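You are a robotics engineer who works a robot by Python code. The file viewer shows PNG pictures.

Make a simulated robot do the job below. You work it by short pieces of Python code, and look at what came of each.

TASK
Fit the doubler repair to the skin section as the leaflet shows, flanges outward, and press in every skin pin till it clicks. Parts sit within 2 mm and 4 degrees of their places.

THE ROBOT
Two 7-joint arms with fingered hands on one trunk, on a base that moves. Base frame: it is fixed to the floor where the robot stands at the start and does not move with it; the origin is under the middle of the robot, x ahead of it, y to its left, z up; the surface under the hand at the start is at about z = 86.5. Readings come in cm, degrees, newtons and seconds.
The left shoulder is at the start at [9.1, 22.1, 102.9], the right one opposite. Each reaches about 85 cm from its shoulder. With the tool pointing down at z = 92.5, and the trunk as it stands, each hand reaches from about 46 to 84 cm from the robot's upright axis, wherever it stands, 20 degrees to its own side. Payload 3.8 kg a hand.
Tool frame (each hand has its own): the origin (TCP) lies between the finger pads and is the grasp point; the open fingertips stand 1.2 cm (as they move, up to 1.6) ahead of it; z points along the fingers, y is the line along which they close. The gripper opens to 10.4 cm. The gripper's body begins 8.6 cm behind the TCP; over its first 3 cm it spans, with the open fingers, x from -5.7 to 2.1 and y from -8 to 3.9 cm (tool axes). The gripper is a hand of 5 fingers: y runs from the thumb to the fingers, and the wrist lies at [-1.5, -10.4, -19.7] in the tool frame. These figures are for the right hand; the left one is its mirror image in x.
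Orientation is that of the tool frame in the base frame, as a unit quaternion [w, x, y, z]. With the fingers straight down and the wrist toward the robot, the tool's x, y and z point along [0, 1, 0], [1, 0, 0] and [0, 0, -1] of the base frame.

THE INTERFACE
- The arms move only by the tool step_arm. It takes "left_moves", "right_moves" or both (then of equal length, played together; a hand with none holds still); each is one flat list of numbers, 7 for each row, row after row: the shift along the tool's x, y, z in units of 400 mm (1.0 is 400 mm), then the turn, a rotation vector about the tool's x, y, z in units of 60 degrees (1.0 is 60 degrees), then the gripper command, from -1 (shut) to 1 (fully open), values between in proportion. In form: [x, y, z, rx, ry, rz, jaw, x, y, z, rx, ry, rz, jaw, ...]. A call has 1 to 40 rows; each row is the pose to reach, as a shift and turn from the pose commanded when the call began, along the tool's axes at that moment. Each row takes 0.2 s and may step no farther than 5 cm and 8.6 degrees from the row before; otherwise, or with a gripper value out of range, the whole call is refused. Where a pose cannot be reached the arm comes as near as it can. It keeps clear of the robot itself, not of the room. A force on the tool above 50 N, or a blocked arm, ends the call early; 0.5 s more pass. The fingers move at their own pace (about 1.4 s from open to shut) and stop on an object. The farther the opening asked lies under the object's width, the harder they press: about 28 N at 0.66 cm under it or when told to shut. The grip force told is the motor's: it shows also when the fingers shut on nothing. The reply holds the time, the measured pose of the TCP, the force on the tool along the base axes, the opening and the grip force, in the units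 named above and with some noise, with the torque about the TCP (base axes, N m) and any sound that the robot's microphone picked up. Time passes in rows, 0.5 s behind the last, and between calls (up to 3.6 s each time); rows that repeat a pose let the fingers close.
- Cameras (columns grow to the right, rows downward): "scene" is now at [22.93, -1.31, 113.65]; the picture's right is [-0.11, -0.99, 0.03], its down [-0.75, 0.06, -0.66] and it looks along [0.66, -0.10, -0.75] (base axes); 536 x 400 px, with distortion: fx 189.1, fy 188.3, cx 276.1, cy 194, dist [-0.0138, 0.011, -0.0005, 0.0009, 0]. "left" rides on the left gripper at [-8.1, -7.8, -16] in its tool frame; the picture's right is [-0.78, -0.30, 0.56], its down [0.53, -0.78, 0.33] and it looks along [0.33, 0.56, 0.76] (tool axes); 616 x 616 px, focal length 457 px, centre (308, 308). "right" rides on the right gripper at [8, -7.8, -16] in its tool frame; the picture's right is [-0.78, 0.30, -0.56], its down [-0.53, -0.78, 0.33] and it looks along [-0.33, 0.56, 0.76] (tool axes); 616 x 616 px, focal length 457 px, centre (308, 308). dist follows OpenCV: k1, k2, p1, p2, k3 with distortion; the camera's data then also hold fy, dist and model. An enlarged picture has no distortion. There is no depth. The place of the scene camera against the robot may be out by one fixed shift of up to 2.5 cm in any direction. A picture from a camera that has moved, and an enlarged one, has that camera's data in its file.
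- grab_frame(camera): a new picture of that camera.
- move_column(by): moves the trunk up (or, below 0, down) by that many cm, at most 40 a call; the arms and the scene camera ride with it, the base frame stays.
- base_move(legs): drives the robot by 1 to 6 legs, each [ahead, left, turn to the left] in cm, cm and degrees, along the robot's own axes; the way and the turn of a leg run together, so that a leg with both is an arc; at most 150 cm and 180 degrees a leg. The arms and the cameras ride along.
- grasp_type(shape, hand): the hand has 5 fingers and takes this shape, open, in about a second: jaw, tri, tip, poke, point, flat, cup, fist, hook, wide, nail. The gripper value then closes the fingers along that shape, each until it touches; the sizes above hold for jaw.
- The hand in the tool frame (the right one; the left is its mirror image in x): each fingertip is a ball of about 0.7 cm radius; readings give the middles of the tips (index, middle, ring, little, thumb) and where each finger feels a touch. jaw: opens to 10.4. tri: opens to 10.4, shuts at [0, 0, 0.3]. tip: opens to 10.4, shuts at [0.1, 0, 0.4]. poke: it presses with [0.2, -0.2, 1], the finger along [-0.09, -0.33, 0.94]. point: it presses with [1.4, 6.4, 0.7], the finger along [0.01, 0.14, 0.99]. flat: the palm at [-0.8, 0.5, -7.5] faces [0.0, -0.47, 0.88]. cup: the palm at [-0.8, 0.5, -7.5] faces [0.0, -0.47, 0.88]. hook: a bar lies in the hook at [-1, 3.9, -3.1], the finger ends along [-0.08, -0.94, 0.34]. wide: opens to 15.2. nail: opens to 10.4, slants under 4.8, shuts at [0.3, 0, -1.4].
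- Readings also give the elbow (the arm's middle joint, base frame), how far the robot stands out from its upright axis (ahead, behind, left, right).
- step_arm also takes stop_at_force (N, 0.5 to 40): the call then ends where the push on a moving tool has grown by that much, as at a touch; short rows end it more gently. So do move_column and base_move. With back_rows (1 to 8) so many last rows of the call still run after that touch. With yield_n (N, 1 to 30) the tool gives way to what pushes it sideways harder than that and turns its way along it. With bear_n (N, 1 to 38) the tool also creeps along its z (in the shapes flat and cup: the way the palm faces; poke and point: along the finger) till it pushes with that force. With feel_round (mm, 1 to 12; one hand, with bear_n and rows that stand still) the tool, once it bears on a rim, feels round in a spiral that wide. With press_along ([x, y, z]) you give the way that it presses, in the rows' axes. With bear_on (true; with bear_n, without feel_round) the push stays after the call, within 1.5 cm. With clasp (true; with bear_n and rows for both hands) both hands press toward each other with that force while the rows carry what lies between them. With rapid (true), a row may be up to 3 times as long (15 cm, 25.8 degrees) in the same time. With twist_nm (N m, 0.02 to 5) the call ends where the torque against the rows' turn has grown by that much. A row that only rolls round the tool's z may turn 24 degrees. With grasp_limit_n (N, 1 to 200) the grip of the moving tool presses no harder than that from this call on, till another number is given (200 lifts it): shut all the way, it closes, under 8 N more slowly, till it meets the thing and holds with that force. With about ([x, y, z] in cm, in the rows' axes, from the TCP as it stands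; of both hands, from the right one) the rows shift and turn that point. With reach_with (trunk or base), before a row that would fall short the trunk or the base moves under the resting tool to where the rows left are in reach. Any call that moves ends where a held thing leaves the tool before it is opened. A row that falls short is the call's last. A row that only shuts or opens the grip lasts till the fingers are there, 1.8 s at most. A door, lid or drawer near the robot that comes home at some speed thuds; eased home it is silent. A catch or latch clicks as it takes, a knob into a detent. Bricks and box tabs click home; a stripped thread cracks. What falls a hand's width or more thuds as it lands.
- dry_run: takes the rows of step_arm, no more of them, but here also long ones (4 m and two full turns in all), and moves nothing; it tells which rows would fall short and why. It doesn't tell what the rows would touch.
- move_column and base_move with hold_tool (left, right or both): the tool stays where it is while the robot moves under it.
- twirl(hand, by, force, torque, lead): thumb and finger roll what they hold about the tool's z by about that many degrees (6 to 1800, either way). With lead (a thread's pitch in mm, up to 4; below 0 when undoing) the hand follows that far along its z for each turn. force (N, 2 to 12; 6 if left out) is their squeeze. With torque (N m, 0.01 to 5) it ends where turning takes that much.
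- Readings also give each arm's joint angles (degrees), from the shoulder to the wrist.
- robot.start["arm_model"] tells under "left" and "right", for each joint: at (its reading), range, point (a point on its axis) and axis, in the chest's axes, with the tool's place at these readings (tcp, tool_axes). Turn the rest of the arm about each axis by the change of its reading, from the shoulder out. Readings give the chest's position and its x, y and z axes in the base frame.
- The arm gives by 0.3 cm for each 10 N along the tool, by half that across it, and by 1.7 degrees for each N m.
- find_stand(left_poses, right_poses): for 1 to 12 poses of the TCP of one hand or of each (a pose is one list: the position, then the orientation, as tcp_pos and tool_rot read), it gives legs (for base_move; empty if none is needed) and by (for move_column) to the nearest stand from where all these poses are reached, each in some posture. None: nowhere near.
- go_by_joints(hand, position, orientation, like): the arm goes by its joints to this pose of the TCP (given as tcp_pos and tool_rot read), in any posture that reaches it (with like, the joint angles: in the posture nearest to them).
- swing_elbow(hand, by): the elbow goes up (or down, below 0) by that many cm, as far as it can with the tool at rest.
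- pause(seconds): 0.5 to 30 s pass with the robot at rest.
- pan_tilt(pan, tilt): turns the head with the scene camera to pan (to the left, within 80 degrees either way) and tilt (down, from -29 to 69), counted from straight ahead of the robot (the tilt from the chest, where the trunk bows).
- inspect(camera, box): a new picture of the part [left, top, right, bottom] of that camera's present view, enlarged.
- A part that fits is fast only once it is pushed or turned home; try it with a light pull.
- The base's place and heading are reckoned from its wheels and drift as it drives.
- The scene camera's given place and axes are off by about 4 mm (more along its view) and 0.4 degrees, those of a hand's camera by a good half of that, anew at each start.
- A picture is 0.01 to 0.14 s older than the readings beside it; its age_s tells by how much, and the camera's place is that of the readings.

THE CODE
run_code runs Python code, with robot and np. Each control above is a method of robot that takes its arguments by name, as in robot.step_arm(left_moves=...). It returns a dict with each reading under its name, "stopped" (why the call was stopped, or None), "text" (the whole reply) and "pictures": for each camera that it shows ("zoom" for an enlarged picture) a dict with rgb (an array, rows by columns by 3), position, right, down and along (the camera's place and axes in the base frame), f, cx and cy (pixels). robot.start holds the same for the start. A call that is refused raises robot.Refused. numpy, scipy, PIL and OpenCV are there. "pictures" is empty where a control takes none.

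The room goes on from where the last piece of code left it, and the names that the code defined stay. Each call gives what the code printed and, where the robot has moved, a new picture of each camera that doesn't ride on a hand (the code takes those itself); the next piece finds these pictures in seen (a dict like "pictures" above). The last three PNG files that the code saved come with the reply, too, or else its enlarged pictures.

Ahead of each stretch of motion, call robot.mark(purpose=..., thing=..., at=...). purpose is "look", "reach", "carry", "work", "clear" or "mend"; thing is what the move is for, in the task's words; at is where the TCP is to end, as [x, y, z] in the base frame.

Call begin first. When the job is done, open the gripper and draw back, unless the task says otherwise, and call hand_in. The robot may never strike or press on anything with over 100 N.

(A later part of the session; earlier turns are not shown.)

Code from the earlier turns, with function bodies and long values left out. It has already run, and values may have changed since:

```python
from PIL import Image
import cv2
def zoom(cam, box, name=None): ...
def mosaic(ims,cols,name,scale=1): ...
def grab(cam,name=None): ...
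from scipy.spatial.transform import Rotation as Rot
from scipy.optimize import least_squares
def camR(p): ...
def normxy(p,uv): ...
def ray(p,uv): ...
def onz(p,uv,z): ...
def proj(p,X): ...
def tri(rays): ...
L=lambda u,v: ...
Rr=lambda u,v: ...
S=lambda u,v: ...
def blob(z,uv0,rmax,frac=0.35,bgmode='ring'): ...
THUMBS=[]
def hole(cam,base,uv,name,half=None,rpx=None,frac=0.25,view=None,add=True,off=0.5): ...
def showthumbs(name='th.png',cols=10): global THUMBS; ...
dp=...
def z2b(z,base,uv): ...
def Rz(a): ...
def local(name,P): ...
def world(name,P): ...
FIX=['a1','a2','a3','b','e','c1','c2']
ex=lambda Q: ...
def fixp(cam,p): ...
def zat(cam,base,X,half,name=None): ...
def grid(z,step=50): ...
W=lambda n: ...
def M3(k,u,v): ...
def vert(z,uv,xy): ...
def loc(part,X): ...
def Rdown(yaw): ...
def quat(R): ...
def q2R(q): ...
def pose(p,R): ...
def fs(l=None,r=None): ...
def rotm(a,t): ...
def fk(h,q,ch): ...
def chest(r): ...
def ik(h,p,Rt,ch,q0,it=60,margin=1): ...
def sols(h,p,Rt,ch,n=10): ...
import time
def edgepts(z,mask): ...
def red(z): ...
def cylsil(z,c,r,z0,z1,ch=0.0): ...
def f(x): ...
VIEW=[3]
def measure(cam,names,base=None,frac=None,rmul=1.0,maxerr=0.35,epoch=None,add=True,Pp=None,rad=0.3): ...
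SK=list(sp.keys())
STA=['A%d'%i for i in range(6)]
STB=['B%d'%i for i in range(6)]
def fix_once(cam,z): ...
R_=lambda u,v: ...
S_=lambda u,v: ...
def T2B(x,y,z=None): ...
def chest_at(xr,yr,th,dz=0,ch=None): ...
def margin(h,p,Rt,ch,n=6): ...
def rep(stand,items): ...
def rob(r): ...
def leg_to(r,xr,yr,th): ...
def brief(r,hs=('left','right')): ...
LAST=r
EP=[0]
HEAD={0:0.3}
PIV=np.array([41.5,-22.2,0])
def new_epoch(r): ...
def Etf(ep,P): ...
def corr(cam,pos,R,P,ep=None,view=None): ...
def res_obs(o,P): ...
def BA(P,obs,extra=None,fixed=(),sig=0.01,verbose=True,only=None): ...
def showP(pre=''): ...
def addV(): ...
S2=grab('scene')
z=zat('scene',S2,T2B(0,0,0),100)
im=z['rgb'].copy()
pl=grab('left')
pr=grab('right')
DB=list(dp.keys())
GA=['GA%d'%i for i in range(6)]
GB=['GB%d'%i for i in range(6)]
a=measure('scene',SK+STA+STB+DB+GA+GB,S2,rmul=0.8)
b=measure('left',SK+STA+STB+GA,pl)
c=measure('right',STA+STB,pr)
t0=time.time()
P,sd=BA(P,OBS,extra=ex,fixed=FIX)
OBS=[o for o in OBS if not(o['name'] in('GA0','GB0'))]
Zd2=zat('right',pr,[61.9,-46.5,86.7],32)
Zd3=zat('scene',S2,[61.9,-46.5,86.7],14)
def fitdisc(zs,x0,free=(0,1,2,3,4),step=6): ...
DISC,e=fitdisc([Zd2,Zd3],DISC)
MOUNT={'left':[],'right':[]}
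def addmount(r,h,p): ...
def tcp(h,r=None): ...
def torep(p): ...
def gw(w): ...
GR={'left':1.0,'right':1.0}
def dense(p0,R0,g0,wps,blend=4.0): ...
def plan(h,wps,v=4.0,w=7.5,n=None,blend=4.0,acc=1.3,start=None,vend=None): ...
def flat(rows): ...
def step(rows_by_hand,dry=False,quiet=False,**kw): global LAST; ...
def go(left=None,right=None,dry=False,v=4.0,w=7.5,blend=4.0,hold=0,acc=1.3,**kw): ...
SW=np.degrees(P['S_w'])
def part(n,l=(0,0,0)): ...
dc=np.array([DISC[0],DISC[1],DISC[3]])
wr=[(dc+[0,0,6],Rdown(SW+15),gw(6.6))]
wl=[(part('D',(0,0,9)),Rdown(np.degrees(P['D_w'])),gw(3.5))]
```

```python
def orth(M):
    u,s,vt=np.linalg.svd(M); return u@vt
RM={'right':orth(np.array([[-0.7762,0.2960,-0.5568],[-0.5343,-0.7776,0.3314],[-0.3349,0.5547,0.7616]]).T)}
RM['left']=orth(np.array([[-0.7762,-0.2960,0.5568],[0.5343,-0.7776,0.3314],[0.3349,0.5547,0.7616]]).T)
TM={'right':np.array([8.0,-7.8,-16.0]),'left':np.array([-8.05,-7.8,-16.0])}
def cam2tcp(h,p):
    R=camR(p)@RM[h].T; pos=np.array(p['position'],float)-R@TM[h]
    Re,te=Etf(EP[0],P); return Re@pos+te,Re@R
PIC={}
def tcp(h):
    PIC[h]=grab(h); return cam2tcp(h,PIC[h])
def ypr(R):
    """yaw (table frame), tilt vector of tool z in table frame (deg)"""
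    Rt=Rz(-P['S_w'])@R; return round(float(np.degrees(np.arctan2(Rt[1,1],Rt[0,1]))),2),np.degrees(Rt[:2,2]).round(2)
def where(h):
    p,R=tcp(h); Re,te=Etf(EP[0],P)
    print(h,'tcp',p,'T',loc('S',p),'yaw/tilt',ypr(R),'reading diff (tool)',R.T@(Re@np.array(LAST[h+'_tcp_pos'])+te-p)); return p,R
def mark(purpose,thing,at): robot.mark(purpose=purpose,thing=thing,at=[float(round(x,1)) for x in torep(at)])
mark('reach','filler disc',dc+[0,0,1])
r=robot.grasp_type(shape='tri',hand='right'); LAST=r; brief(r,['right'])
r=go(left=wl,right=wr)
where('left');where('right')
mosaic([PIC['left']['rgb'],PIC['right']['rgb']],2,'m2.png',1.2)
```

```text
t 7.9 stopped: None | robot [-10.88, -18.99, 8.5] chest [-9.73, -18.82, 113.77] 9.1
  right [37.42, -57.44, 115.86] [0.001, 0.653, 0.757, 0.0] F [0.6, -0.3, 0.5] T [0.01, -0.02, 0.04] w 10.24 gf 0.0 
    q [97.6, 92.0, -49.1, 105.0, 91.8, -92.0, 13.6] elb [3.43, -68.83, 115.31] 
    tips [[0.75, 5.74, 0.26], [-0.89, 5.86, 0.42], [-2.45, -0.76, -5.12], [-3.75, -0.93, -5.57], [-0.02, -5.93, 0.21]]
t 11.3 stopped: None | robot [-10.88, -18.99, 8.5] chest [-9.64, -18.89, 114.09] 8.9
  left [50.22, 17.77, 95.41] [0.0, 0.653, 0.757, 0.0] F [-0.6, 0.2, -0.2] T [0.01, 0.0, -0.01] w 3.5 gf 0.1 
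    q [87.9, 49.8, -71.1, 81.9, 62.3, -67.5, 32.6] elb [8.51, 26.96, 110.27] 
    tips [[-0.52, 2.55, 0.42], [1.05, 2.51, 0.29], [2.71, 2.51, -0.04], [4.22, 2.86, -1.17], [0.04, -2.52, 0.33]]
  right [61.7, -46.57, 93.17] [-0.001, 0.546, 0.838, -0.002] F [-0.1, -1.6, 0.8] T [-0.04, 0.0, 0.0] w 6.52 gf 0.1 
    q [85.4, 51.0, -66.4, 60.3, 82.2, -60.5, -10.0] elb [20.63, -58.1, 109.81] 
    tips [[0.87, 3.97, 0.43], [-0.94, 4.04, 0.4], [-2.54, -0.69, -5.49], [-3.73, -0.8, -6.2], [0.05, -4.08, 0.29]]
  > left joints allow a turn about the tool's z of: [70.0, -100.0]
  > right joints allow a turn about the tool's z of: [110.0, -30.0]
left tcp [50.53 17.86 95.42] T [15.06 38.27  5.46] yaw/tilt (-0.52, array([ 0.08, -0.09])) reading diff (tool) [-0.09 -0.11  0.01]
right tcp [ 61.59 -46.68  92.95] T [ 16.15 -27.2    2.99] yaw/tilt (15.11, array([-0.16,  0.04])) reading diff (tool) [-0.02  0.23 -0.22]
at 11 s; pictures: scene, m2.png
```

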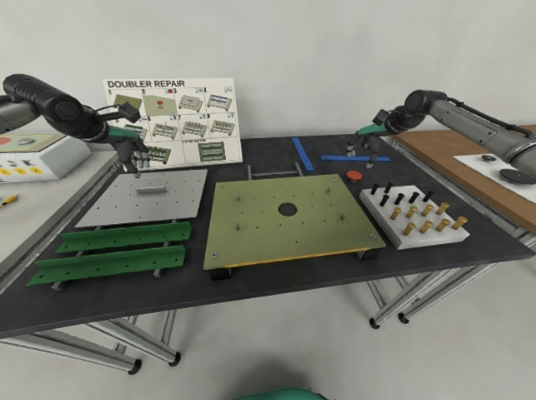

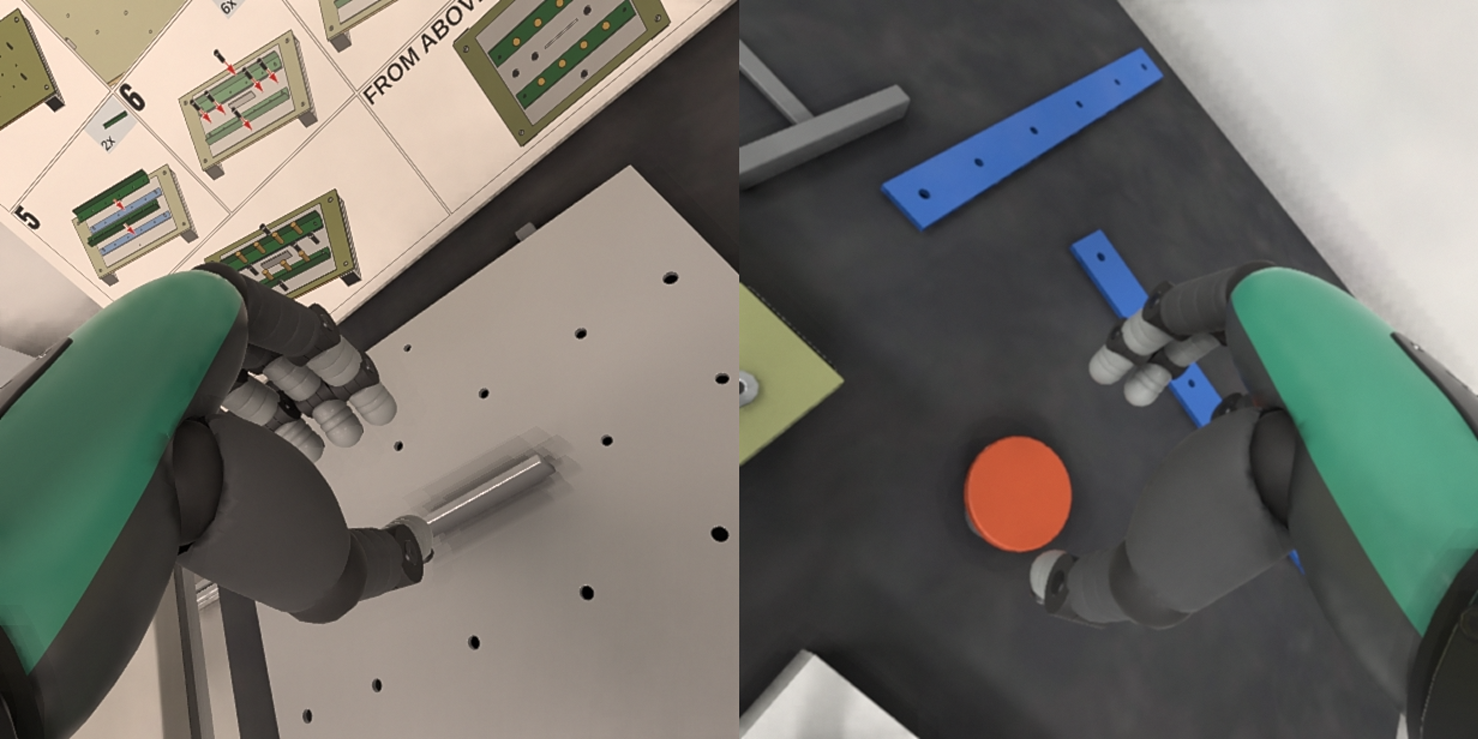

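```python
b=measure('left',DB,PIC['left']); c=measure('right',STA+['B0','B2'],PIC['right']); a=measure('scene',SK+DB,None,rmul=0.8)
print(len(a),len(b),len(c)); THUMBS=THUMBS[:26]; showthumbs(cols=13)
addV(); P,sd=BA(P,OBS,extra=ex,fixed=FIX); showP()
for v in sorted({o['view'] for o in OBS}): print(v,[o['cam'] for o in OBS if o['view']==v][0],np.array([P['V%d_%d'%(v,k)] for k in range(6)]).round(3))
def drawtips(h,z,r=None,rad=0.7):
    p,R=tcp(h); im=z['rgb'].copy()
    for t in (r or LAST)[h+'_fingertips']:
        X=p+R@np.array(t); u,v=proj(z,X); d=np.dot(X-z['position'],z['along'])
        cv2.circle(im,(int(u),int(v)),int(z['f']*rad/d),(255,255,0),1); cv2.circle(im,(int(u),int(v)),2,(255,0,0),-1)
    return im
ims=[]
for h in ('left','right'):
    p,R=tcp(h); ims.append(drawtips(h,zat(h,PIC[h],p+R@[0,0,0.4],130)))
S=grab('scene')
for h in ('left','right'):
    p,R=tcp(h); ims.append(drawtips(h,zat('scene',S,p+R@[0,0,-1],30)))
mosaic(ims,2,'m1.png',1.3)
```

```text
32 12 8
rms 0.0066 []
sx 11.00±0.01; sy 17.21±0.01; sz 0.20±0.01; tz 2.00±1.00; S_x 41.40±0.11; S_y -22.64±0.11; S_z 89.89±0.16; S_w 8.63±0.00; D_x 50.47±0.10; D_y 17.52±0.11; D_z 86.57±0.16; D_w 8.20±0.00; A_x 80.61±0.11; A_y -30.59±0.11; A_z 85.28±0.16; A_w -81.96±0.00; B_x 76.01±0.11; B_y -52.38±0.11; B_z 85.28±0.16; B_w -0.55±0.00; GA_x 33.43±0.10; GA_y 15.09±0.11; GA_z 86.60±0.16; GA_w 8.63±0.00; GB_x 26.72±0.10; GB_y 14.08±0.11; GB_z 86.58±0.16; GB_w 8.64±0.00; scene0 0.84±0.11; scene1 -1.24±0.15; scene2 -2.14±0.25; scene3 0.06±0.01; scene4 0.10±0.03; scene5 0.27±0.03; left0 0.42±0.13; left1 -0.22±0.11; left2 0.14±0.14; left3 0.20±0.03; left4 0.11±0.03; left5 0.26±0.03; right0 0.35±0.12; right1 0.29±0.12; right2 -0.27±0.14; right3 -0.23±0.03; right4 0.02±0.03; right5 0.25±0.04; sch0 0.18±0.10; sch1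 -0.36±0.16; sch2 -0.53±0.12; E1x 0.06±0.03; E1y 0.04±0.03; E1w -0.07±0.02
0 scene [ 0.02  0.01 -0.    0.01 -0.01  0.  ]
1 left [ 0.01 -0.07  0.01  0.    0.    0.05]
2 right [-0.03  0.03 -0.03 -0.01 -0.04 -0.03]
4 scene [ 0.    0.   -0.    0.01 -0.03 -0.02]
5 scene [-0.02 -0.01  0.01 -0.01  0.03  0.02]
6 left [ 0.    0.02 -0.1   0.05  0.01 -0.05]
7 right [ 0.01 -0.03  0.   -0.01  0.02  0.07]
8 left [-0.01  0.02  0.06 -0.05 -0.01  0.  ]
9 right [ 0.03  0.    0.03  0.02  0.01 -0.02]
10 scene [ 0.   -0.01 -0.   -0.    0.01 -0.  ]
at 11 s; pictures: th.png, m1.png
```

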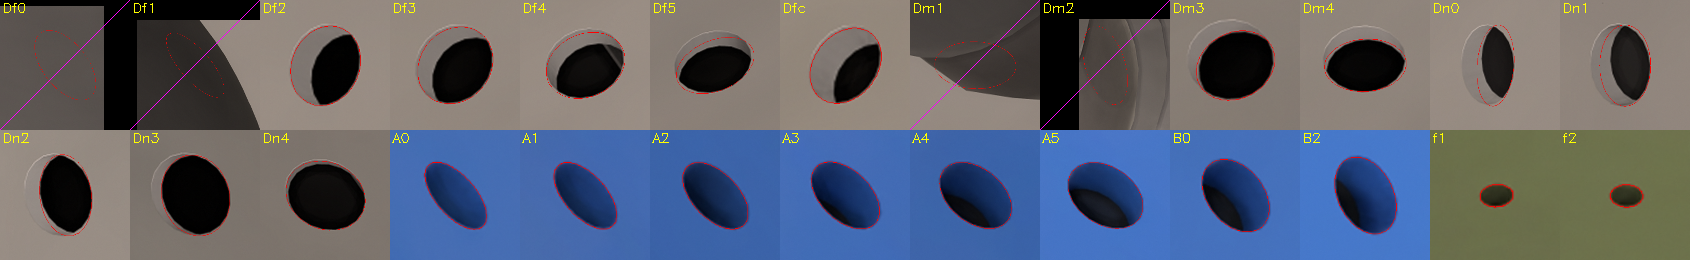

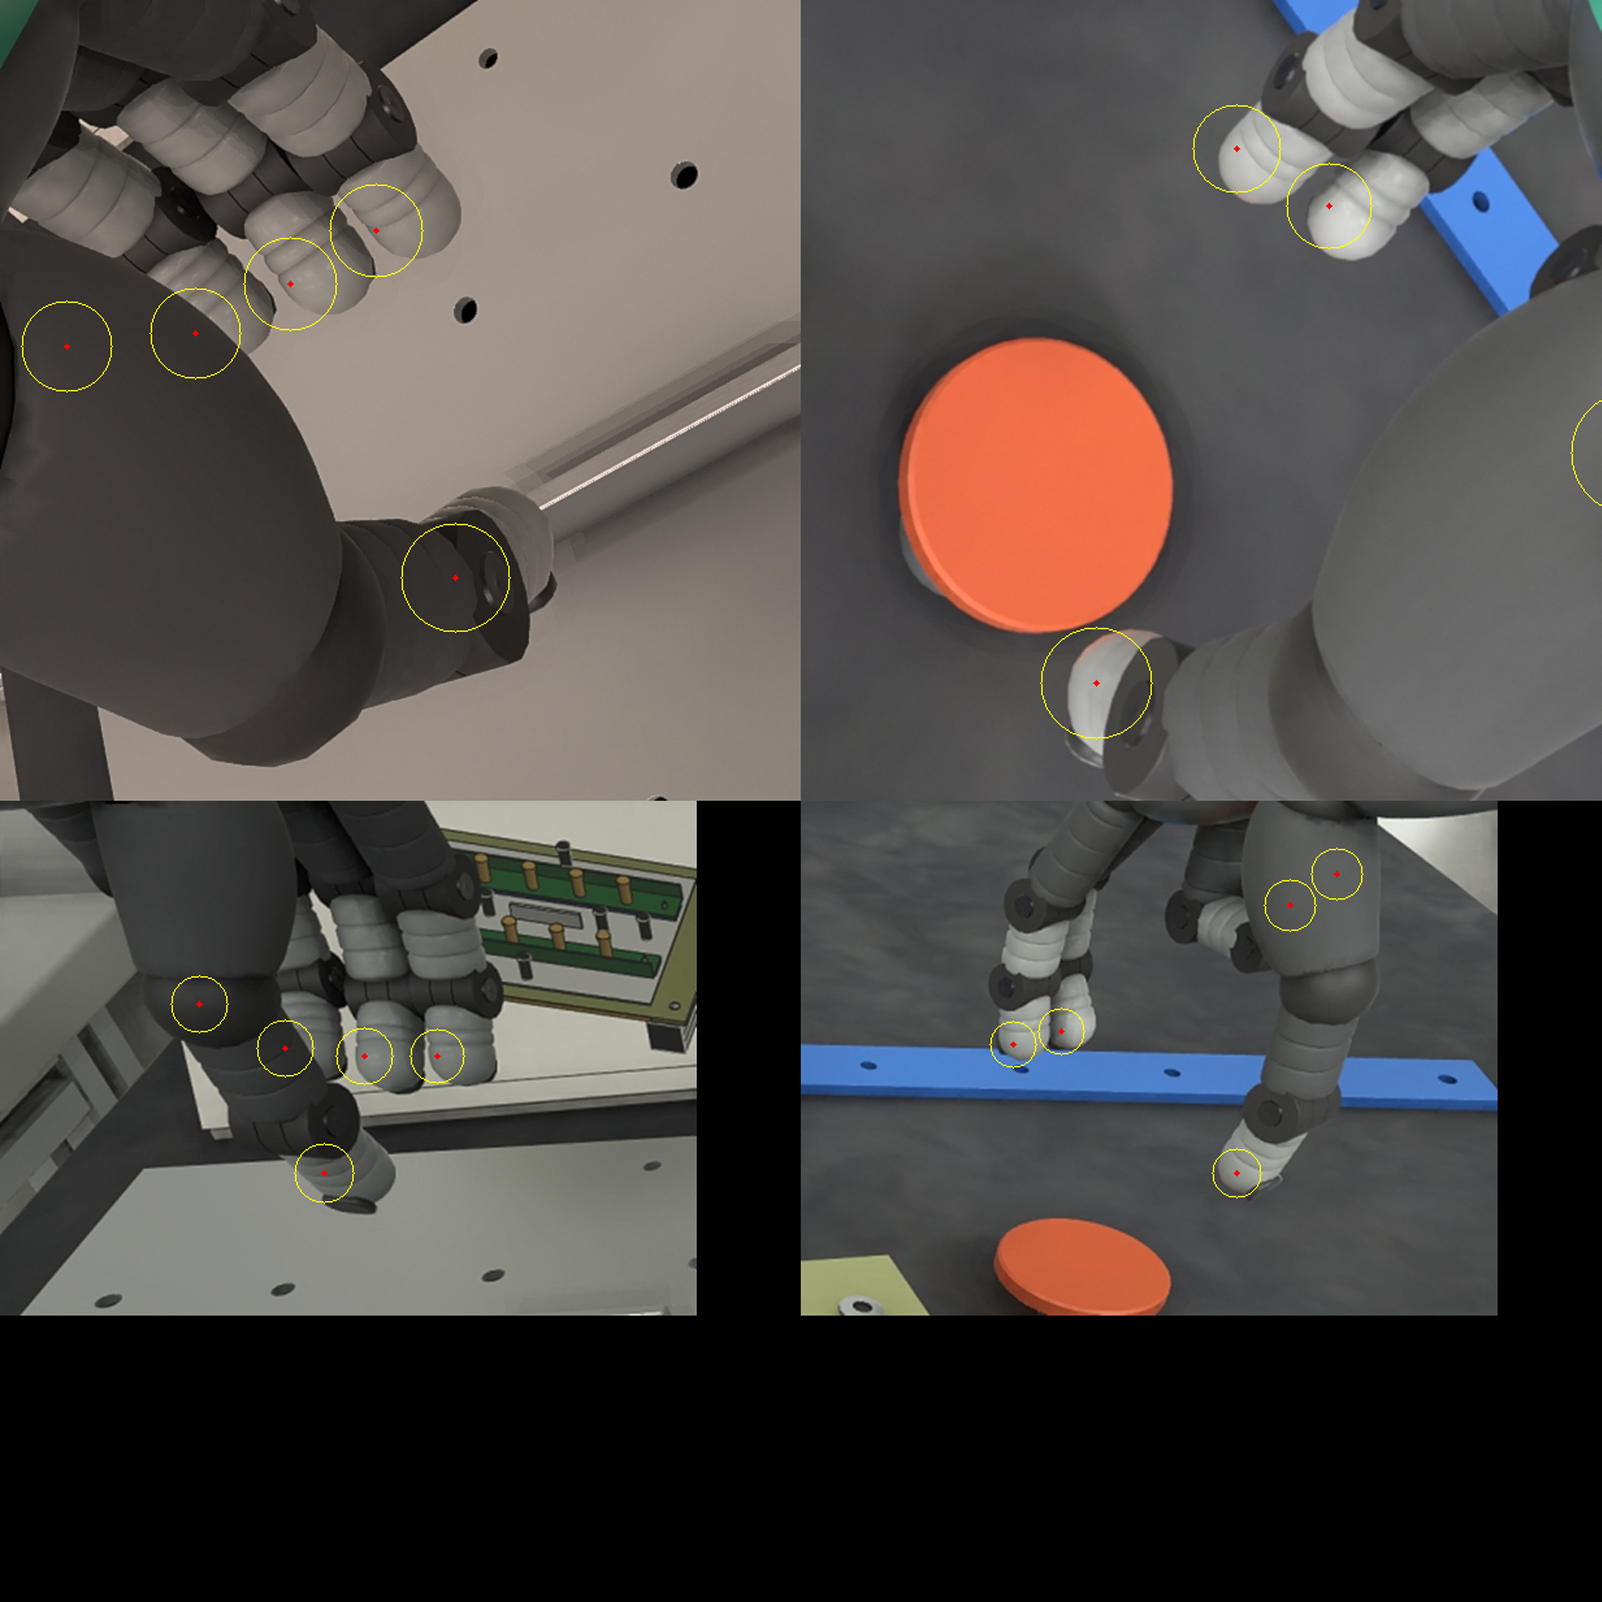

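```python
def hole_geom(n):
    m=n.lstrip('_')
    if m[0]=='D':
        k=m[1:]; return (0.32 if k in('f0','f5','n0','n5') else 0.245 if (k[0]=='m' or k[1]=='c') else 0.29),0.3
    if m[0] in 'ABG': return (0.32 if m[-1] in '05' else 0.29),(0.28 if m[0]=='G' else 0.35)
    return (0.23 if (m[0]=='m' or m[1]=='c') else 0.27),0.55
def projN(z,X):
    cc=(np.atleast_2d(X)-z['position'])@camR(z); return cc[:,:2]/cc[:,2:]*z['f']+[z['cx'],z['cy']]
def rimfit(cam,base,X,rad,th,name,search=0.35,view=None,Rp=np.eye(3)):
    bf=fixp(cam,base); H,Wd=base['rgb'].shape[:2]; c=camR(bf).T@(X-bf['position'])
    if c[2]<3 or np.abs(c[:2]/c[2]).max()>1.7: return None
    u,v=proj(bf,X)
    if not(4<u<Wd-4 and 4<v<H-4): return None
    half=int(max(10,base['f']*(rad+search)/c[2]*2.2))
    l=int(np.clip(round(u-half),0,Wd-2*half)); t=int(np.clip(round(v-half),0,H-2*half))
    z0=zoom(cam,[l,t,l+2*half,t+2*half]); z=fixp(cam,z0); sc=z['f']/c[2]
    k=min(1.0,45/(rad*sc)); im0=cv2.resize(z['rgb'],None,fx=k,fy=k,interpolation=cv2.INTER_AREA) if k<1 else z['rgb']
    kx=im0.shape[1]/z['rgb'].shape[1]; ky=im0.shape[0]/z['rgb'].shape[0]; kk=np.array([kx,ky])
    im=cv2.GaussianBlur(im0.astype(np.float32),(0,0),max(1.0,0.6*k*z['f']/base['f']/6))
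    gx=cv2.Sobel(im,cv2.CV_32F,1,0)/8; gy=cv2.Sobel(im,cv2.CV_32F,0,1)/8
    a=np.linspace(0,2*np.pi,48,endpoint=False); ring=np.c_[np.cos(a),np.sin(a),0*a]@Rp.T*rad
    top=projN(z,X+ring)*kk-0.5; bot=projN(z,X+ring-Rp[:,2]*th)*kk-0.5
    def nrm(p):
        tg=np.roll(p,-1,0)-np.roll(p,1,0); n=np.c_[tg[:,1],-tg[:,0]]; return n/np.linalg.norm(n,axis=1)[:,None]
    vis=np.array([cv2.pointPolygonTest(top.astype(np.float32),(float(p[0]),float(p[1])),False)>0 for p in bot])
    pts=np.vstack([top,bot[vis]]); ns=np.vstack([nrm(top),nrm(bot)[vis]]); wt=np.r_[np.ones(48),np.full(vis.sum(),0.4)]
    def score(sh,full=False,wt=wt):
        q=(pts[None]+sh[:,None]).astype(np.float32)
        g=cv2.remap(gx,q[...,0],q[...,1],cv2.INTER_LINEAR)*ns[None,:,0,None]+cv2.remap(gy,q[...,0],q[...,1],cv2.INTER_LINEAR)*ns[None,:,1,None]
        m=np.linalg.norm(g,axis=2)
        return m if full else (np.sqrt(m)*wt).sum(1)
    Rr_=search*sc*k; st=max(1.0,Rr_/40); g=np.arange(-Rr_,Rr_+st,st); sh=np.array(np.meshgrid(g,g)).reshape(2,-1).T; sh=sh[np.hypot(*sh.T)<=Rr_]
    s0=score(sh); b=sh[np.argmax(s0)]
    g=np.arange(-1.6,1.61,0.1)*st; sh=b+np.array(np.meshgrid(g,g)).reshape(2,-1).T; s1=score(sh,wt=np.r_[np.ones(48),np.zeros(vis.sum())]); b=sh[np.argmax(s1)]
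    m=score(b[None],True)[0][:48]; cover=(m>0.9).mean()
    uv=projN(z,X)[0]+b/kk
    o=dict(cam=cam,name=name,pos=np.array(z0['position'],float),R=camR(z0),n=normxy(z0,uv),view=view,cover=cover,q=s1.max()/48,ep=EP[0],shift=np.linalg.norm(b)/k/sc)
    o['ok']=bool(cover>0.7 and o['q']>1.35 and o['shift']<search*0.97)
    imd=im0.copy()
    for p in top+b: cv2.circle(imd,(int(round(p[0])),int(round(p[1]))),0,(255,0,0),-1)
    x0,y0=(uv*kk).astype(int); hs=int(max(40,rad*sc*k*2.0))
    imd=cv2.copyMakeBorder(imd,hs,hs,hs,hs,cv2.BORDER_CONSTANT)[max(y0,0):max(y0,0)+2*hs,max(x0,0):max(x0,0)+2*hs]
    if imd.size:
        imd=cv2.resize(imd,(130,130)); cv2.putText(imd,'%s %.1f %.1f'%(name,cover,o['q']),(2,12),0,0.42,(255,255,0),1)
        if not o['ok']: cv2.line(imd,(0,129),(129,0),(255,0,255),1)
        THUMBS.append(imd)
    return o
VINFO={}
def measure(cam,names,base=None,search=0.35,add=True,pts=None,Rp=np.eye(3)):
    base=base or grab(cam); VIEW[0]+=1; out=[]
    if cam!='scene':
        p,R=cam2tcp(cam,base); Re,te=Etf(EP[0],P); VINFO[VIEW[0]]=dict(diff=Re@np.array(LAST[cam+'_tcp_pos'])+te-p,p=p,R=R,q=LAST[cam+'_joint angles'])
    for n in names:
        X=pts[n] if pts else world(n,P)
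        o=rimfit(cam,base,X,*hole_geom(n),n,search,VIEW[0],Rp)
        if o and o['ok']: out.append(o)
    if add: OBS.extend(out)
    return out
import inspect as _ins
SIGV={'scene':(0.03,0.03),'left':(0.12,0.12),'right':(0.12,0.12)}
def BA(P,obs,extra=None,fixed=(),sig=0.008,verbose=True,only=None):
    for o in obs: o.setdefault('ep',EP[0])
    vc={o['view']:o['cam'] for o in obs}
    keys=[k for k in P if k not in fixed] if only is None else list(only)
    keys=[k for k in keys if k[0]!='V' or int(k[1:-2]) in vc]
    groups={}
    for o in obs: groups.setdefault((o['cam'],o['view']),[]).append(o)
    G=[(g[0],[o['name'] for o in g],np.array([o['n'] for o in g]),np.array([o.get('s',1) for o in g])[:,None]) for g in groups.values()]
    names=sorted({o['name'] for o in obs}); vk=[k for k in keys if k[0]=='V']; vs=np.array([SIGV[vc[int(k[1:-2])]][int(k[-1])//3] for k in vk])
    def f(x):
        Q=dict(P);Q.update(zip(keys,x)); Wd={n:world(n,Q) for n in names}; r=[]
        for o,ns,nn,ss in G:
            pos,R=corr(o['cam'],o['pos'],o['R'],Q,o['ep'],o['view'])
            c=(np.array([Wd[n] for n in ns])-pos)@R
            r.append(((c[:,:2]-nn*c[:,2:])/(sig*ss)).ravel())
        pr_=[Q['scene'+str(k)]/1.3 for k in range(3)]+[Q['scene'+str(k)]/0.3 for k in range(3,6)]
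        for c in ('left','right'): pr_+=[Q[c+str(k)]/0.2 for k in range(3)]+[Q[c+str(k)]/0.2 for k in range(3,6)]
        pr_+=[Q['sch'+str(k)]/0.3 for k in range(3)]
        pr_+=list(np.array([Q[k] for k in vk])/vs)
        pr_+=[(Q[k]-P[k])/100 for k in keys]
        if extra: pr_+=list(extra(Q))
        return np.concatenate(r+[np.array(pr_)])
    s=least_squares(f,[P[k] for k in keys],loss='soft_l1',f_scale=3,x_scale='jac',max_nfev=30)
    Q=dict(P);Q.update(zip(keys,s.x))
    sd=dict(zip(keys,np.sqrt(np.diag(np.linalg.pinv(s.jac.T@s.jac)))))
    if verbose:
        rr=np.array([np.linalg.norm(res_obs(o,Q)) for o in obs]); print('rms',np.sqrt((rr**2).mean()).round(4),[(o['name'],o['view'],round(float(x),3)) for o,x in zip(obs,rr) if x>sig*4*o.get('s',1)])
    return Q,sd
OBS=[o for o in OBS if o['view'] not in (8,10)]
b=measure('left',DB,PIC['left'],search=0.4); a=measure('scene',SK+DB+GA+GB)
showthumbs(cols=13)
addV(); P,sd=BA(P,OBS,extra=ex,fixed=FIX); showP()
def showV(last=99):
    for v in sorted({o['view'] for o in OBS})[-last:]: print(v,[o['cam'] for o in OBS if o['view']==v][0],np.array([P['V%d_%d'%(v,k)] for k in range(6)]).round(3),VINFO.get(v,{}).get('diff'))
showV()
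```

```text
rms 0.0033 []
sx 11.00±0.00; sy 17.20±0.00; sz 0.21±0.01; tz 2.00±1.00; S_x 41.40±0.16; S_y -22.32±0.15; S_z 89.92±0.16; S_w 8.77±0.00; D_x 50.37±0.16; D_y 17.86±0.15; D_z 86.61±0.16; D_w 8.34±0.00; A_x 80.63±0.16; A_y -30.17±0.16; A_z 85.32±0.16; A_w -81.82±0.00; B_x 76.09±0.16; B_y -51.97±0.16; B_z 85.32±0.16; B_w -0.42±0.00; GA_x 33.35±0.16; GA_y 15.39±0.15; GA_z 86.62±0.16; GA_w 8.78±0.00; GB_x 26.63±0.16; GB_y 14.36±0.15; GB_z 86.61±0.16; GB_w 8.78±0.00; scene0 0.84±0.16; scene1 -1.16±0.20; scene2 -1.60±0.31; scene3 0.07±0.02; scene4 -0.01±0.05; scene5 0.16±0.06; left0 0.15±0.15; left1 -0.04±0.15; left2 0.23±0.16; left3 0.09±0.08; left4 0.02±0.07; left5 0.12±0.09; right0 0.12±0.15; right1 -0.01±0.15; right2 -0.29±0.16; right3 -0.11±0.08; right4 -0.00±0.07; right5 0.11±0.09; sch0 -0.03±0.13; sch1 0.01±0.21; sch2 -0.18±0.17; E1x 0.04±0.06; E1y -0.04±0.04; E1w -0.10±0.03
0 scene [ 0.01  0.   -0.    0.01  0.    0.01] None
1 left [-0.01 -0.11  0.01  0.03  0.02  0.09] None
2 right [-0.18  0.03 -0.03 -0.02  0.01 -0.  ] None
4 scene [ 0.    0.    0.    0.02 -0.01 -0.02] None
5 scene [-0.01 -0.01 -0.   -0.02  0.01  0.01] None
6 left [ 0.08  0.06 -0.11  0.08  0.03 -0.05] None
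7 right [ 0.01 -0.05  0.04  0.   -0.02  0.1 ] None
9 right [ 0.11  0.07  0.09 -0.02  0.01 -0.05] None
11 left [-0.04  0.04  0.01 -0.08 -0.05  0.  ] [-0.1  -0.1  -0.01]
12 scene [ 0.    0.    0.   -0.01 -0.01 -0.  ] None
at 11 s; pictures: th.png
```

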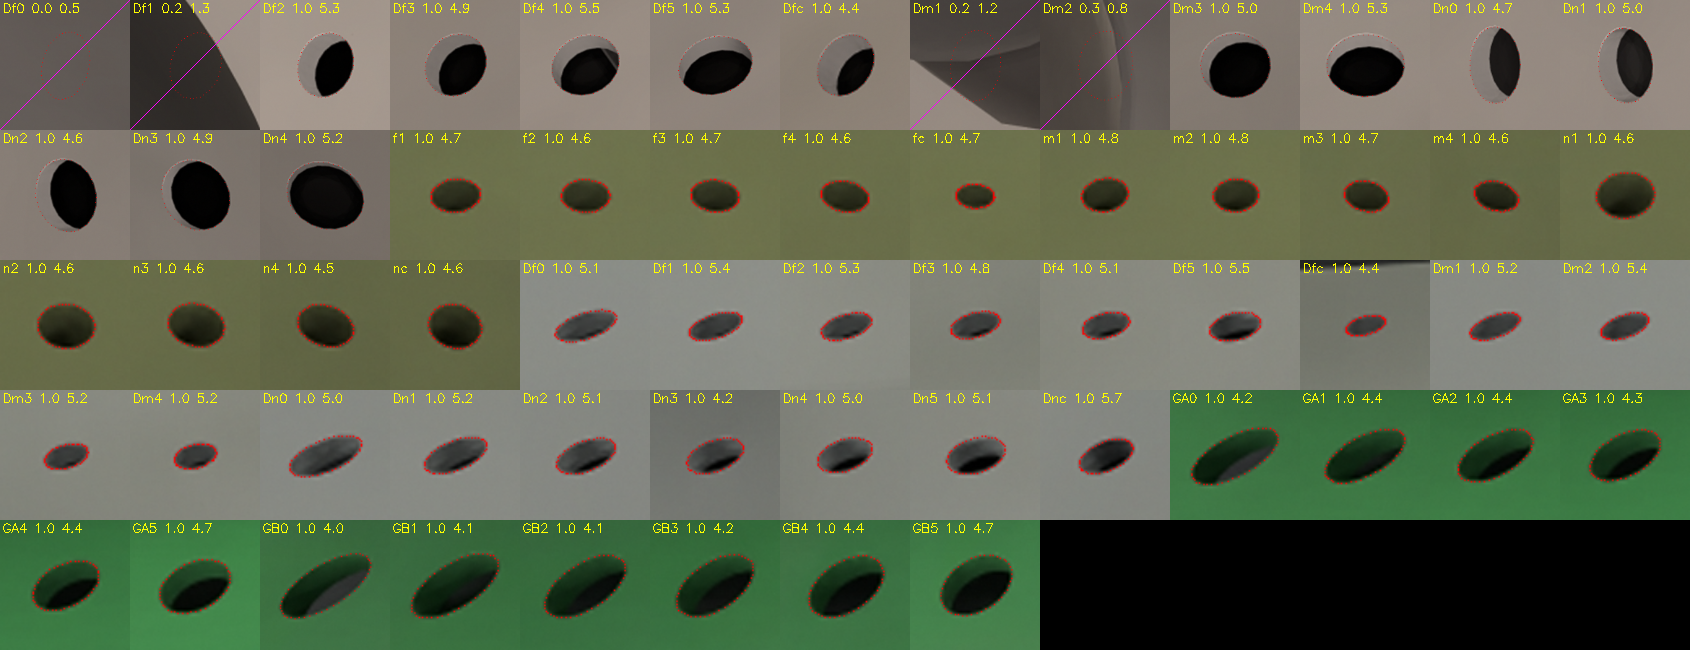

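```python
LV={'left':11,'right':9,'scene':12}
def fixp(cam,p,view='last'):
    q=dict(p); v=LV.get(cam) if view=='last' else view
    pos,R=corr(cam,np.array(p['position'],float),camR(p),P,None,v)
    q['position']=pos;q['right'],q['down'],q['along']=R.T; return q
def tcpv(h,p=None):
    """tcp from the fitted camera pose"""
    p=p or PIC[h]; q=fixp(h,p)
    t=np.array([P[h+str(k)] for k in range(3)]); w=np.radians([P[h+str(k)] for k in range(3,6)])
    Rc=camR(q)@Rot.from_rotvec(-w).as_matrix(); R=Rc@RM[h].T
    return q['position']-Rc@t-R@TM[h],R
def drawtips(h,z,r=None,rad=0.7):
    p,R=tcpv(h); im=z['rgb'].copy()
    for t in (r or LAST)[h+'_fingertips']:
        X=p+R@np.array(t); u,v=proj(z,X); d=np.dot(X-z['position'],z['along'])
        cv2.circle(im,(int(u),int(v)),int(z['f']*rad/d),(255,255,0),1); cv2.circle(im,(int(u),int(v)),2,(255,0,0),-1)
    return im
ims=[];ZT={}
for h in ('left','right'):
    p,R=tcpv(h); ZT[h]=zat(h,PIC[h],p+R@[0,0,0.4],130); ims.append(drawtips(h,ZT[h]))
S=grab('scene')
for h in ('left','right'):
    p,R=tcpv(h); ZT['s'+h]=zat('scene',S,p+R@[0,0,0],20); ims.append(drawtips(h,ZT['s'+h]))
mosaic(ims,2,'m1.png',1.3)
Zd2=zat('right',PIC['right'],dc,65); Zd3=zat('scene',S,dc,14)
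DISC,e=fitdisc([Zd2,Zd3],DISC); dc=np.array([DISC[0],DISC[1],DISC[3]]); print(DISC,e,loc('S',dc))
p,R=tcpv('right'); print('disc in tool',R.T@(dc-p))
```

```text
[ 61.78 -46.66   2.5   86.9    0.53] 0.4279203491120265 [ 16.43 -27.16  -3.02]
disc in tool [-0.08  0.2   6.14]
at 11 s; pictures: m1.png
```

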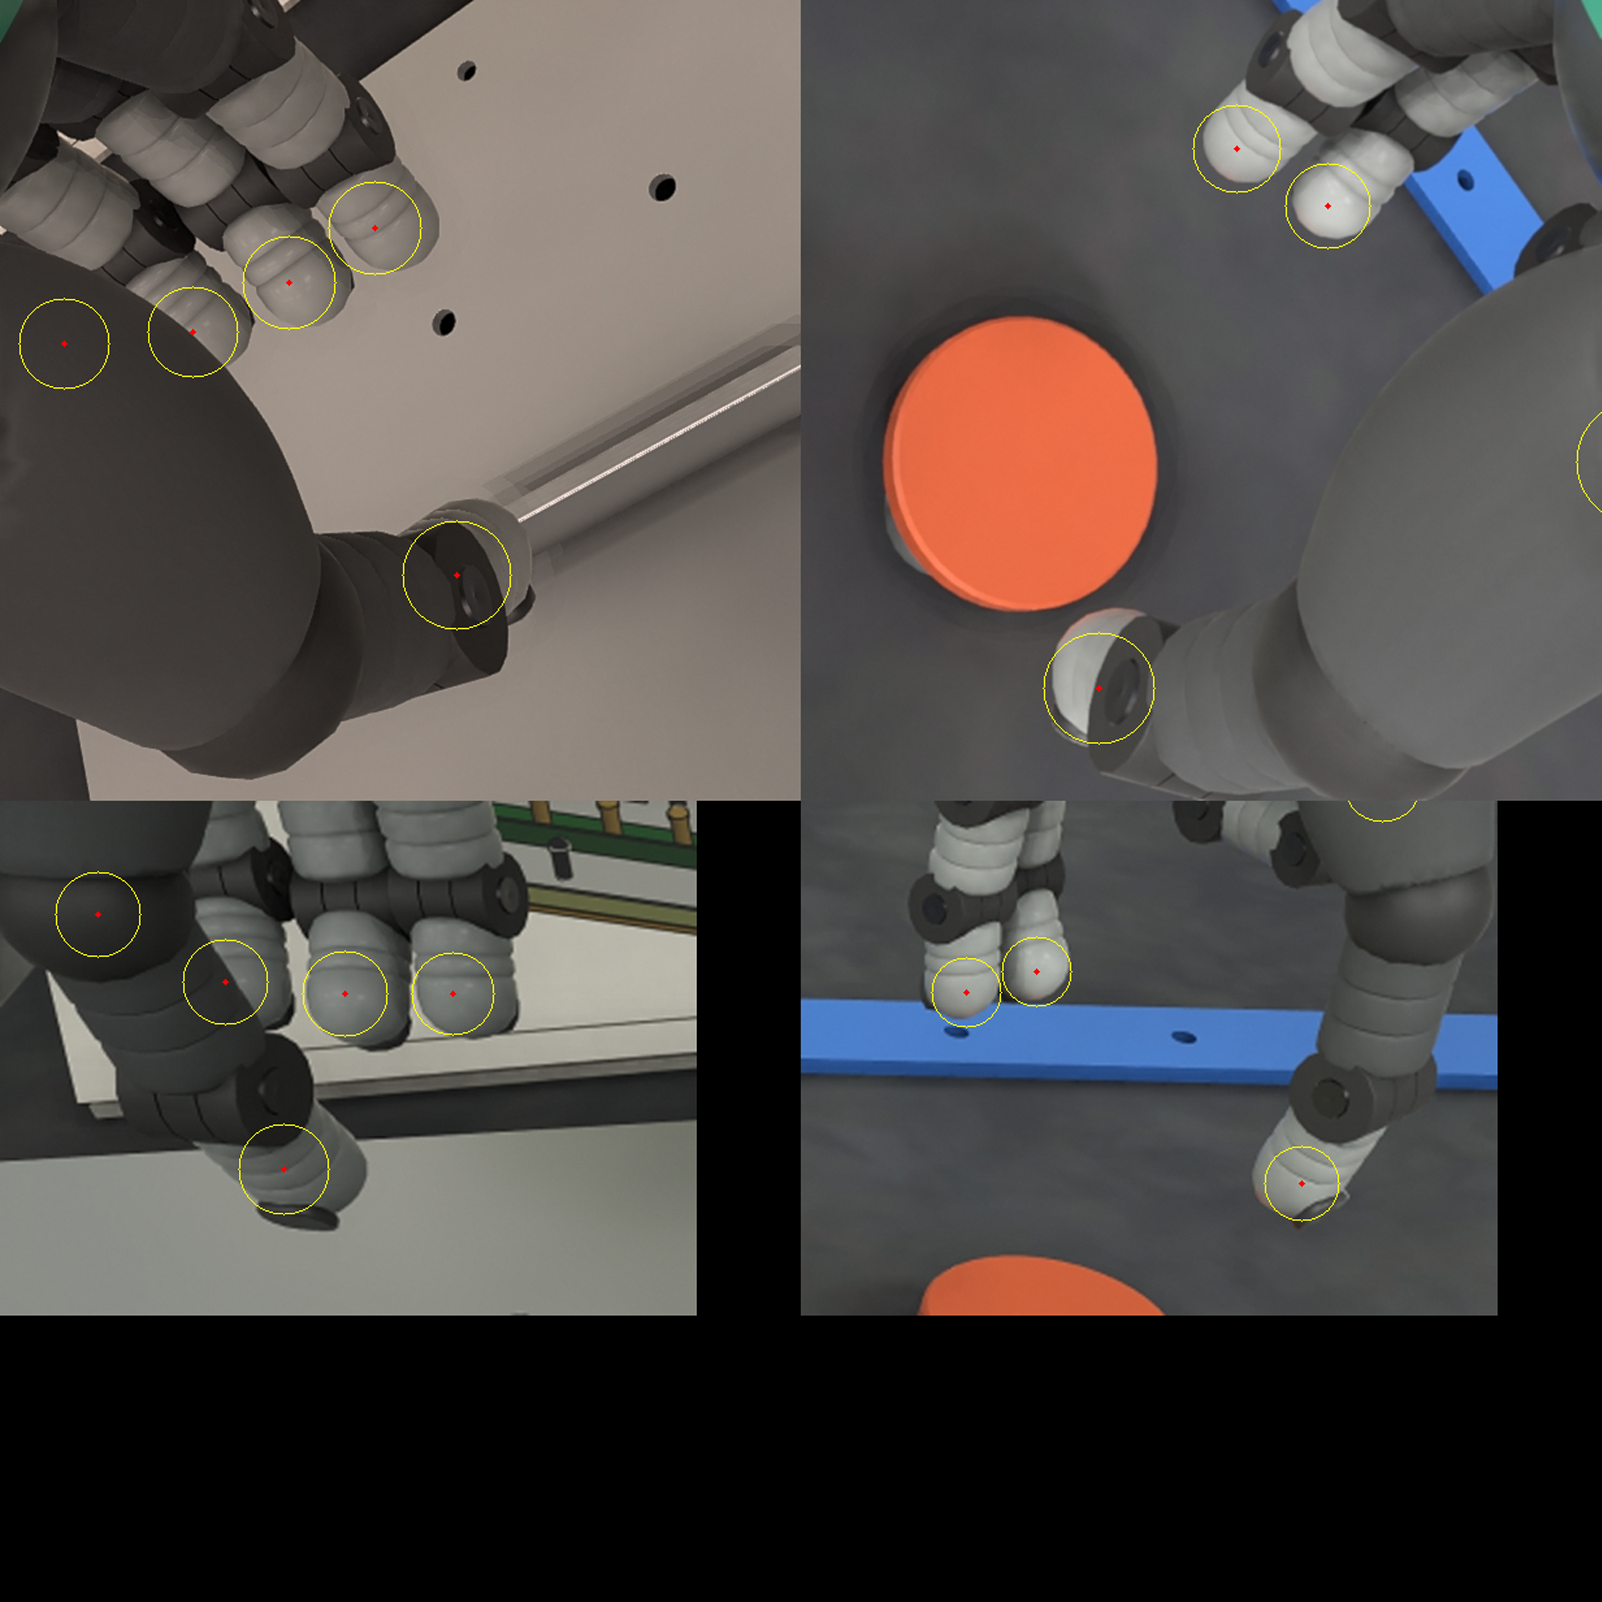

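```python
CORR={'left':(np.zeros(3),np.eye(3)),'right':(np.zeros(3),np.eye(3))}
def setcorr(h):
    p0,R0=cam2tcp(h,PIC[h]); p1,R1=tcpv(h); CORR[h]=(p1-p0,R1@R0.T)
def tcp(h):
    PIC[h]=grab(h); p,R=cam2tcp(h,PIC[h]); return p+CORR[h][0],CORR[h][1]@R
setcorr('left');setcorr('right')
def addgrip(rows,g,n=1):
    r=rows[-1].copy(); r[6]=g; return np.vstack([rows]+[r]*n)
Rg=Rdown(SW+15); tg=dc+[0,0,0.42]-Rg@[0,0.05,0]
mark('reach','filler disc',tg)
rows=plan('right',[(tg,Rg,gw(6.1))],v=2.5)
rows=addgrip(addgrip(rows,gw(6.1)),gw(3.8),2)
r=step({'right':rows},grasp_limit_n=8)
p,R=where('right')
S=grab('scene')
def zz(cam,X,half,base=None): return zat(cam,base or grab(cam),X,half)
mosaic([zz('right',dc,110)['rgb'],zz('scene',dc+[0,0,1],18)['rgb']],2,'m1.png',1.3)
```

```text
t 14.0 stopped: None | robot [-10.88, -18.99, 8.5] chest [-9.66, -18.86, 114.09] 8.9
  right [61.82, -46.59, 87.62] [-0.001, 0.546, 0.838, -0.002] F [0.7, -0.7, 3.7] T [-0.02, 0.06, 0.01] w 4.19 gf 4.7 
    q [79.6, 49.8, -66.1, 58.1, 82.0, -54.7, -12.1] elb [20.52, -57.5, 107.61] 
    tips [[0.9, 2.95, 0.4], [-0.91, 2.92, 0.39], [-2.43, -0.71, -6.18], [-3.63, -0.82, -6.61], [0.07, -2.83, 0.34]]
  > left_mean force: [-0.07, -0.15, -0.08]
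  > right_mean force: [0.01, 0.01, 0.76]
  > right_touch: [[0.72, 2.48, 0.58], [-0.71, 2.42, 0.65], -, -, [0.05, -2.25, 0.76]]
  > right joints allow a turn about the tool's z of: [100.0, -30.0]
right tcp [ 61.98 -46.76  87.61] T [ 16.61 -27.29  -2.3 ] yaw/tilt (15.16, array([-0.11, -0.08])) reading diff (tool) [ 0.16 -0.11 -0.01]
at 14 s; pictures: scene, m1.png
```

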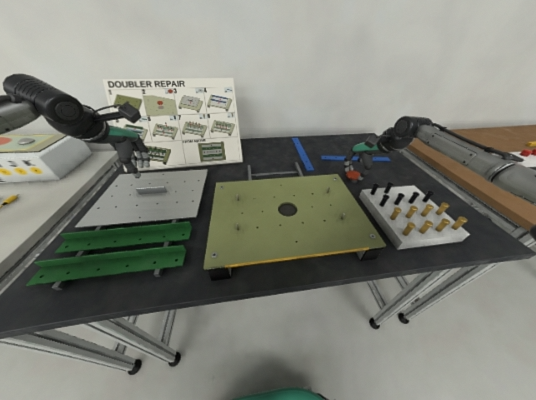

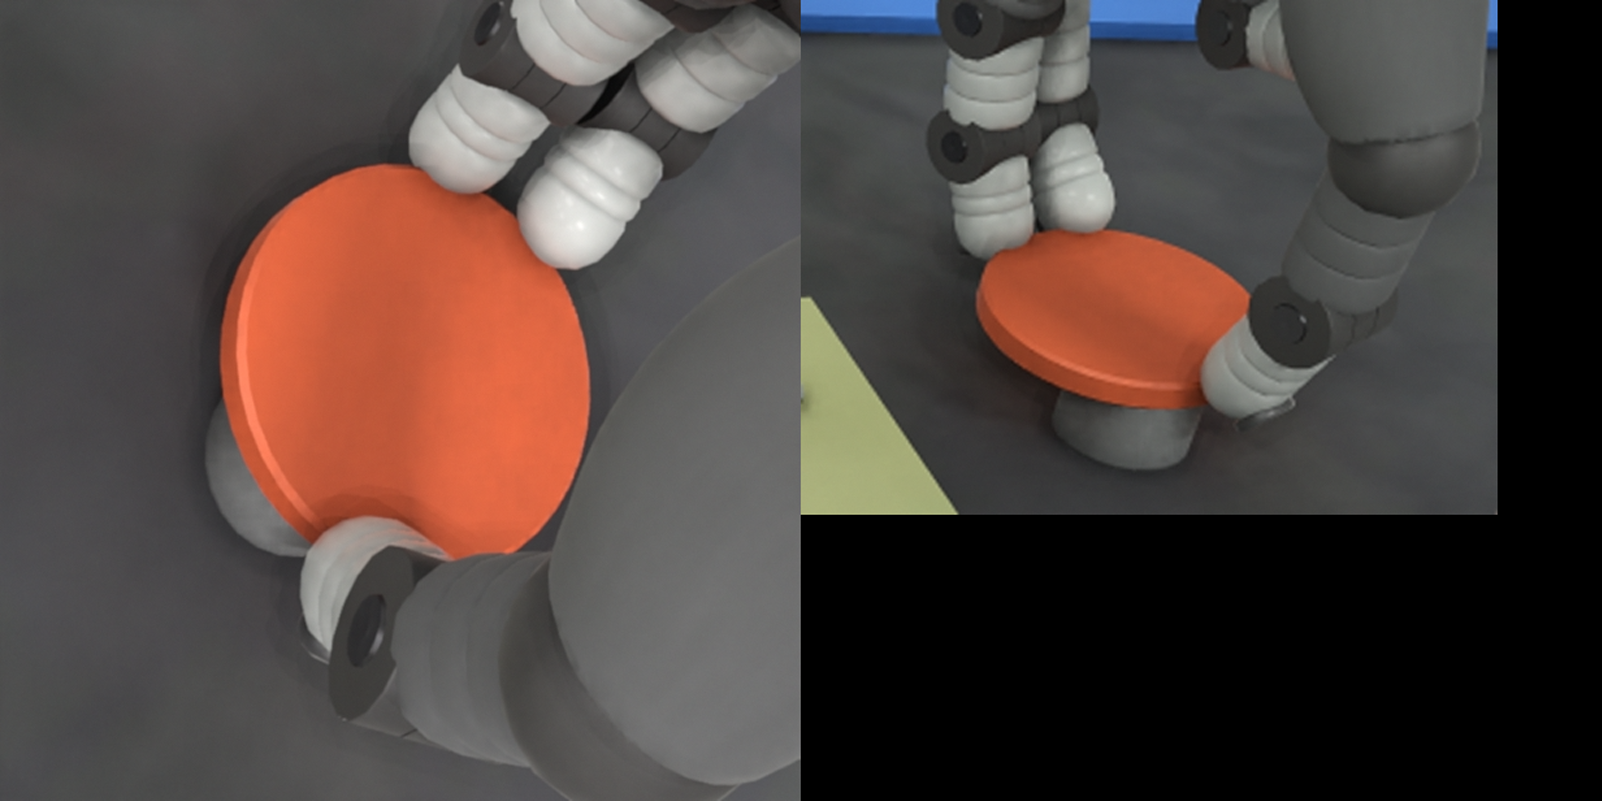

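```python
mark('carry','filler disc',T2B(0,0,1))
r=go(right=[(p+[0,0,1.5],R,GR['right'])],v=1.0)
p,R=where('right')
mosaic([zz('right',dc+[0,0,1.5],110)['rgb'],zz('scene',dc+[0,0,2],18)['rgb']],2,'m1.png',1.3)
```

```text
t 15.2 stopped: stopped in row 3 (right hand): the held thing left the tool; the commanded pose is now the measured one | robot [-10.88, -18.99, 8.5] chest [-9.61, -18.88, 114.09] 8.9
  right [61.89, -46.67, 88.59] [-0.001, 0.546, 0.838, -0.002] F [-0.1, 0.1, -0.3] T [-0.01, -0.02, 0.01] w 3.63 gf 0.0 
    q [80.4, 49.9, -65.6, 58.5, 81.7, -56.0, -11.7] elb [20.52, -57.45, 108.15] 
    tips [[0.85, 2.67, 0.38], [-0.89, 2.66, 0.43], [-2.52, -0.78, -5.69], [-3.71, -0.95, -6.3], [-0.03, -2.69, 0.32]]
  > right joints allow a turn about the tool's z of: [100.0, -30.0]
  > stopped in row 3 (right hand): the held thing left the tool; the commanded pose is now the measured one
right tcp [ 61.99 -46.78  88.57] T [ 16.62 -27.31  -1.35] yaw/tilt (15.13, array([-0.23, -0.1 ])) reading diff (tool) [ 0.08 -0.08 -0.02]
at 15 s; pictures: scene, m1.png
```

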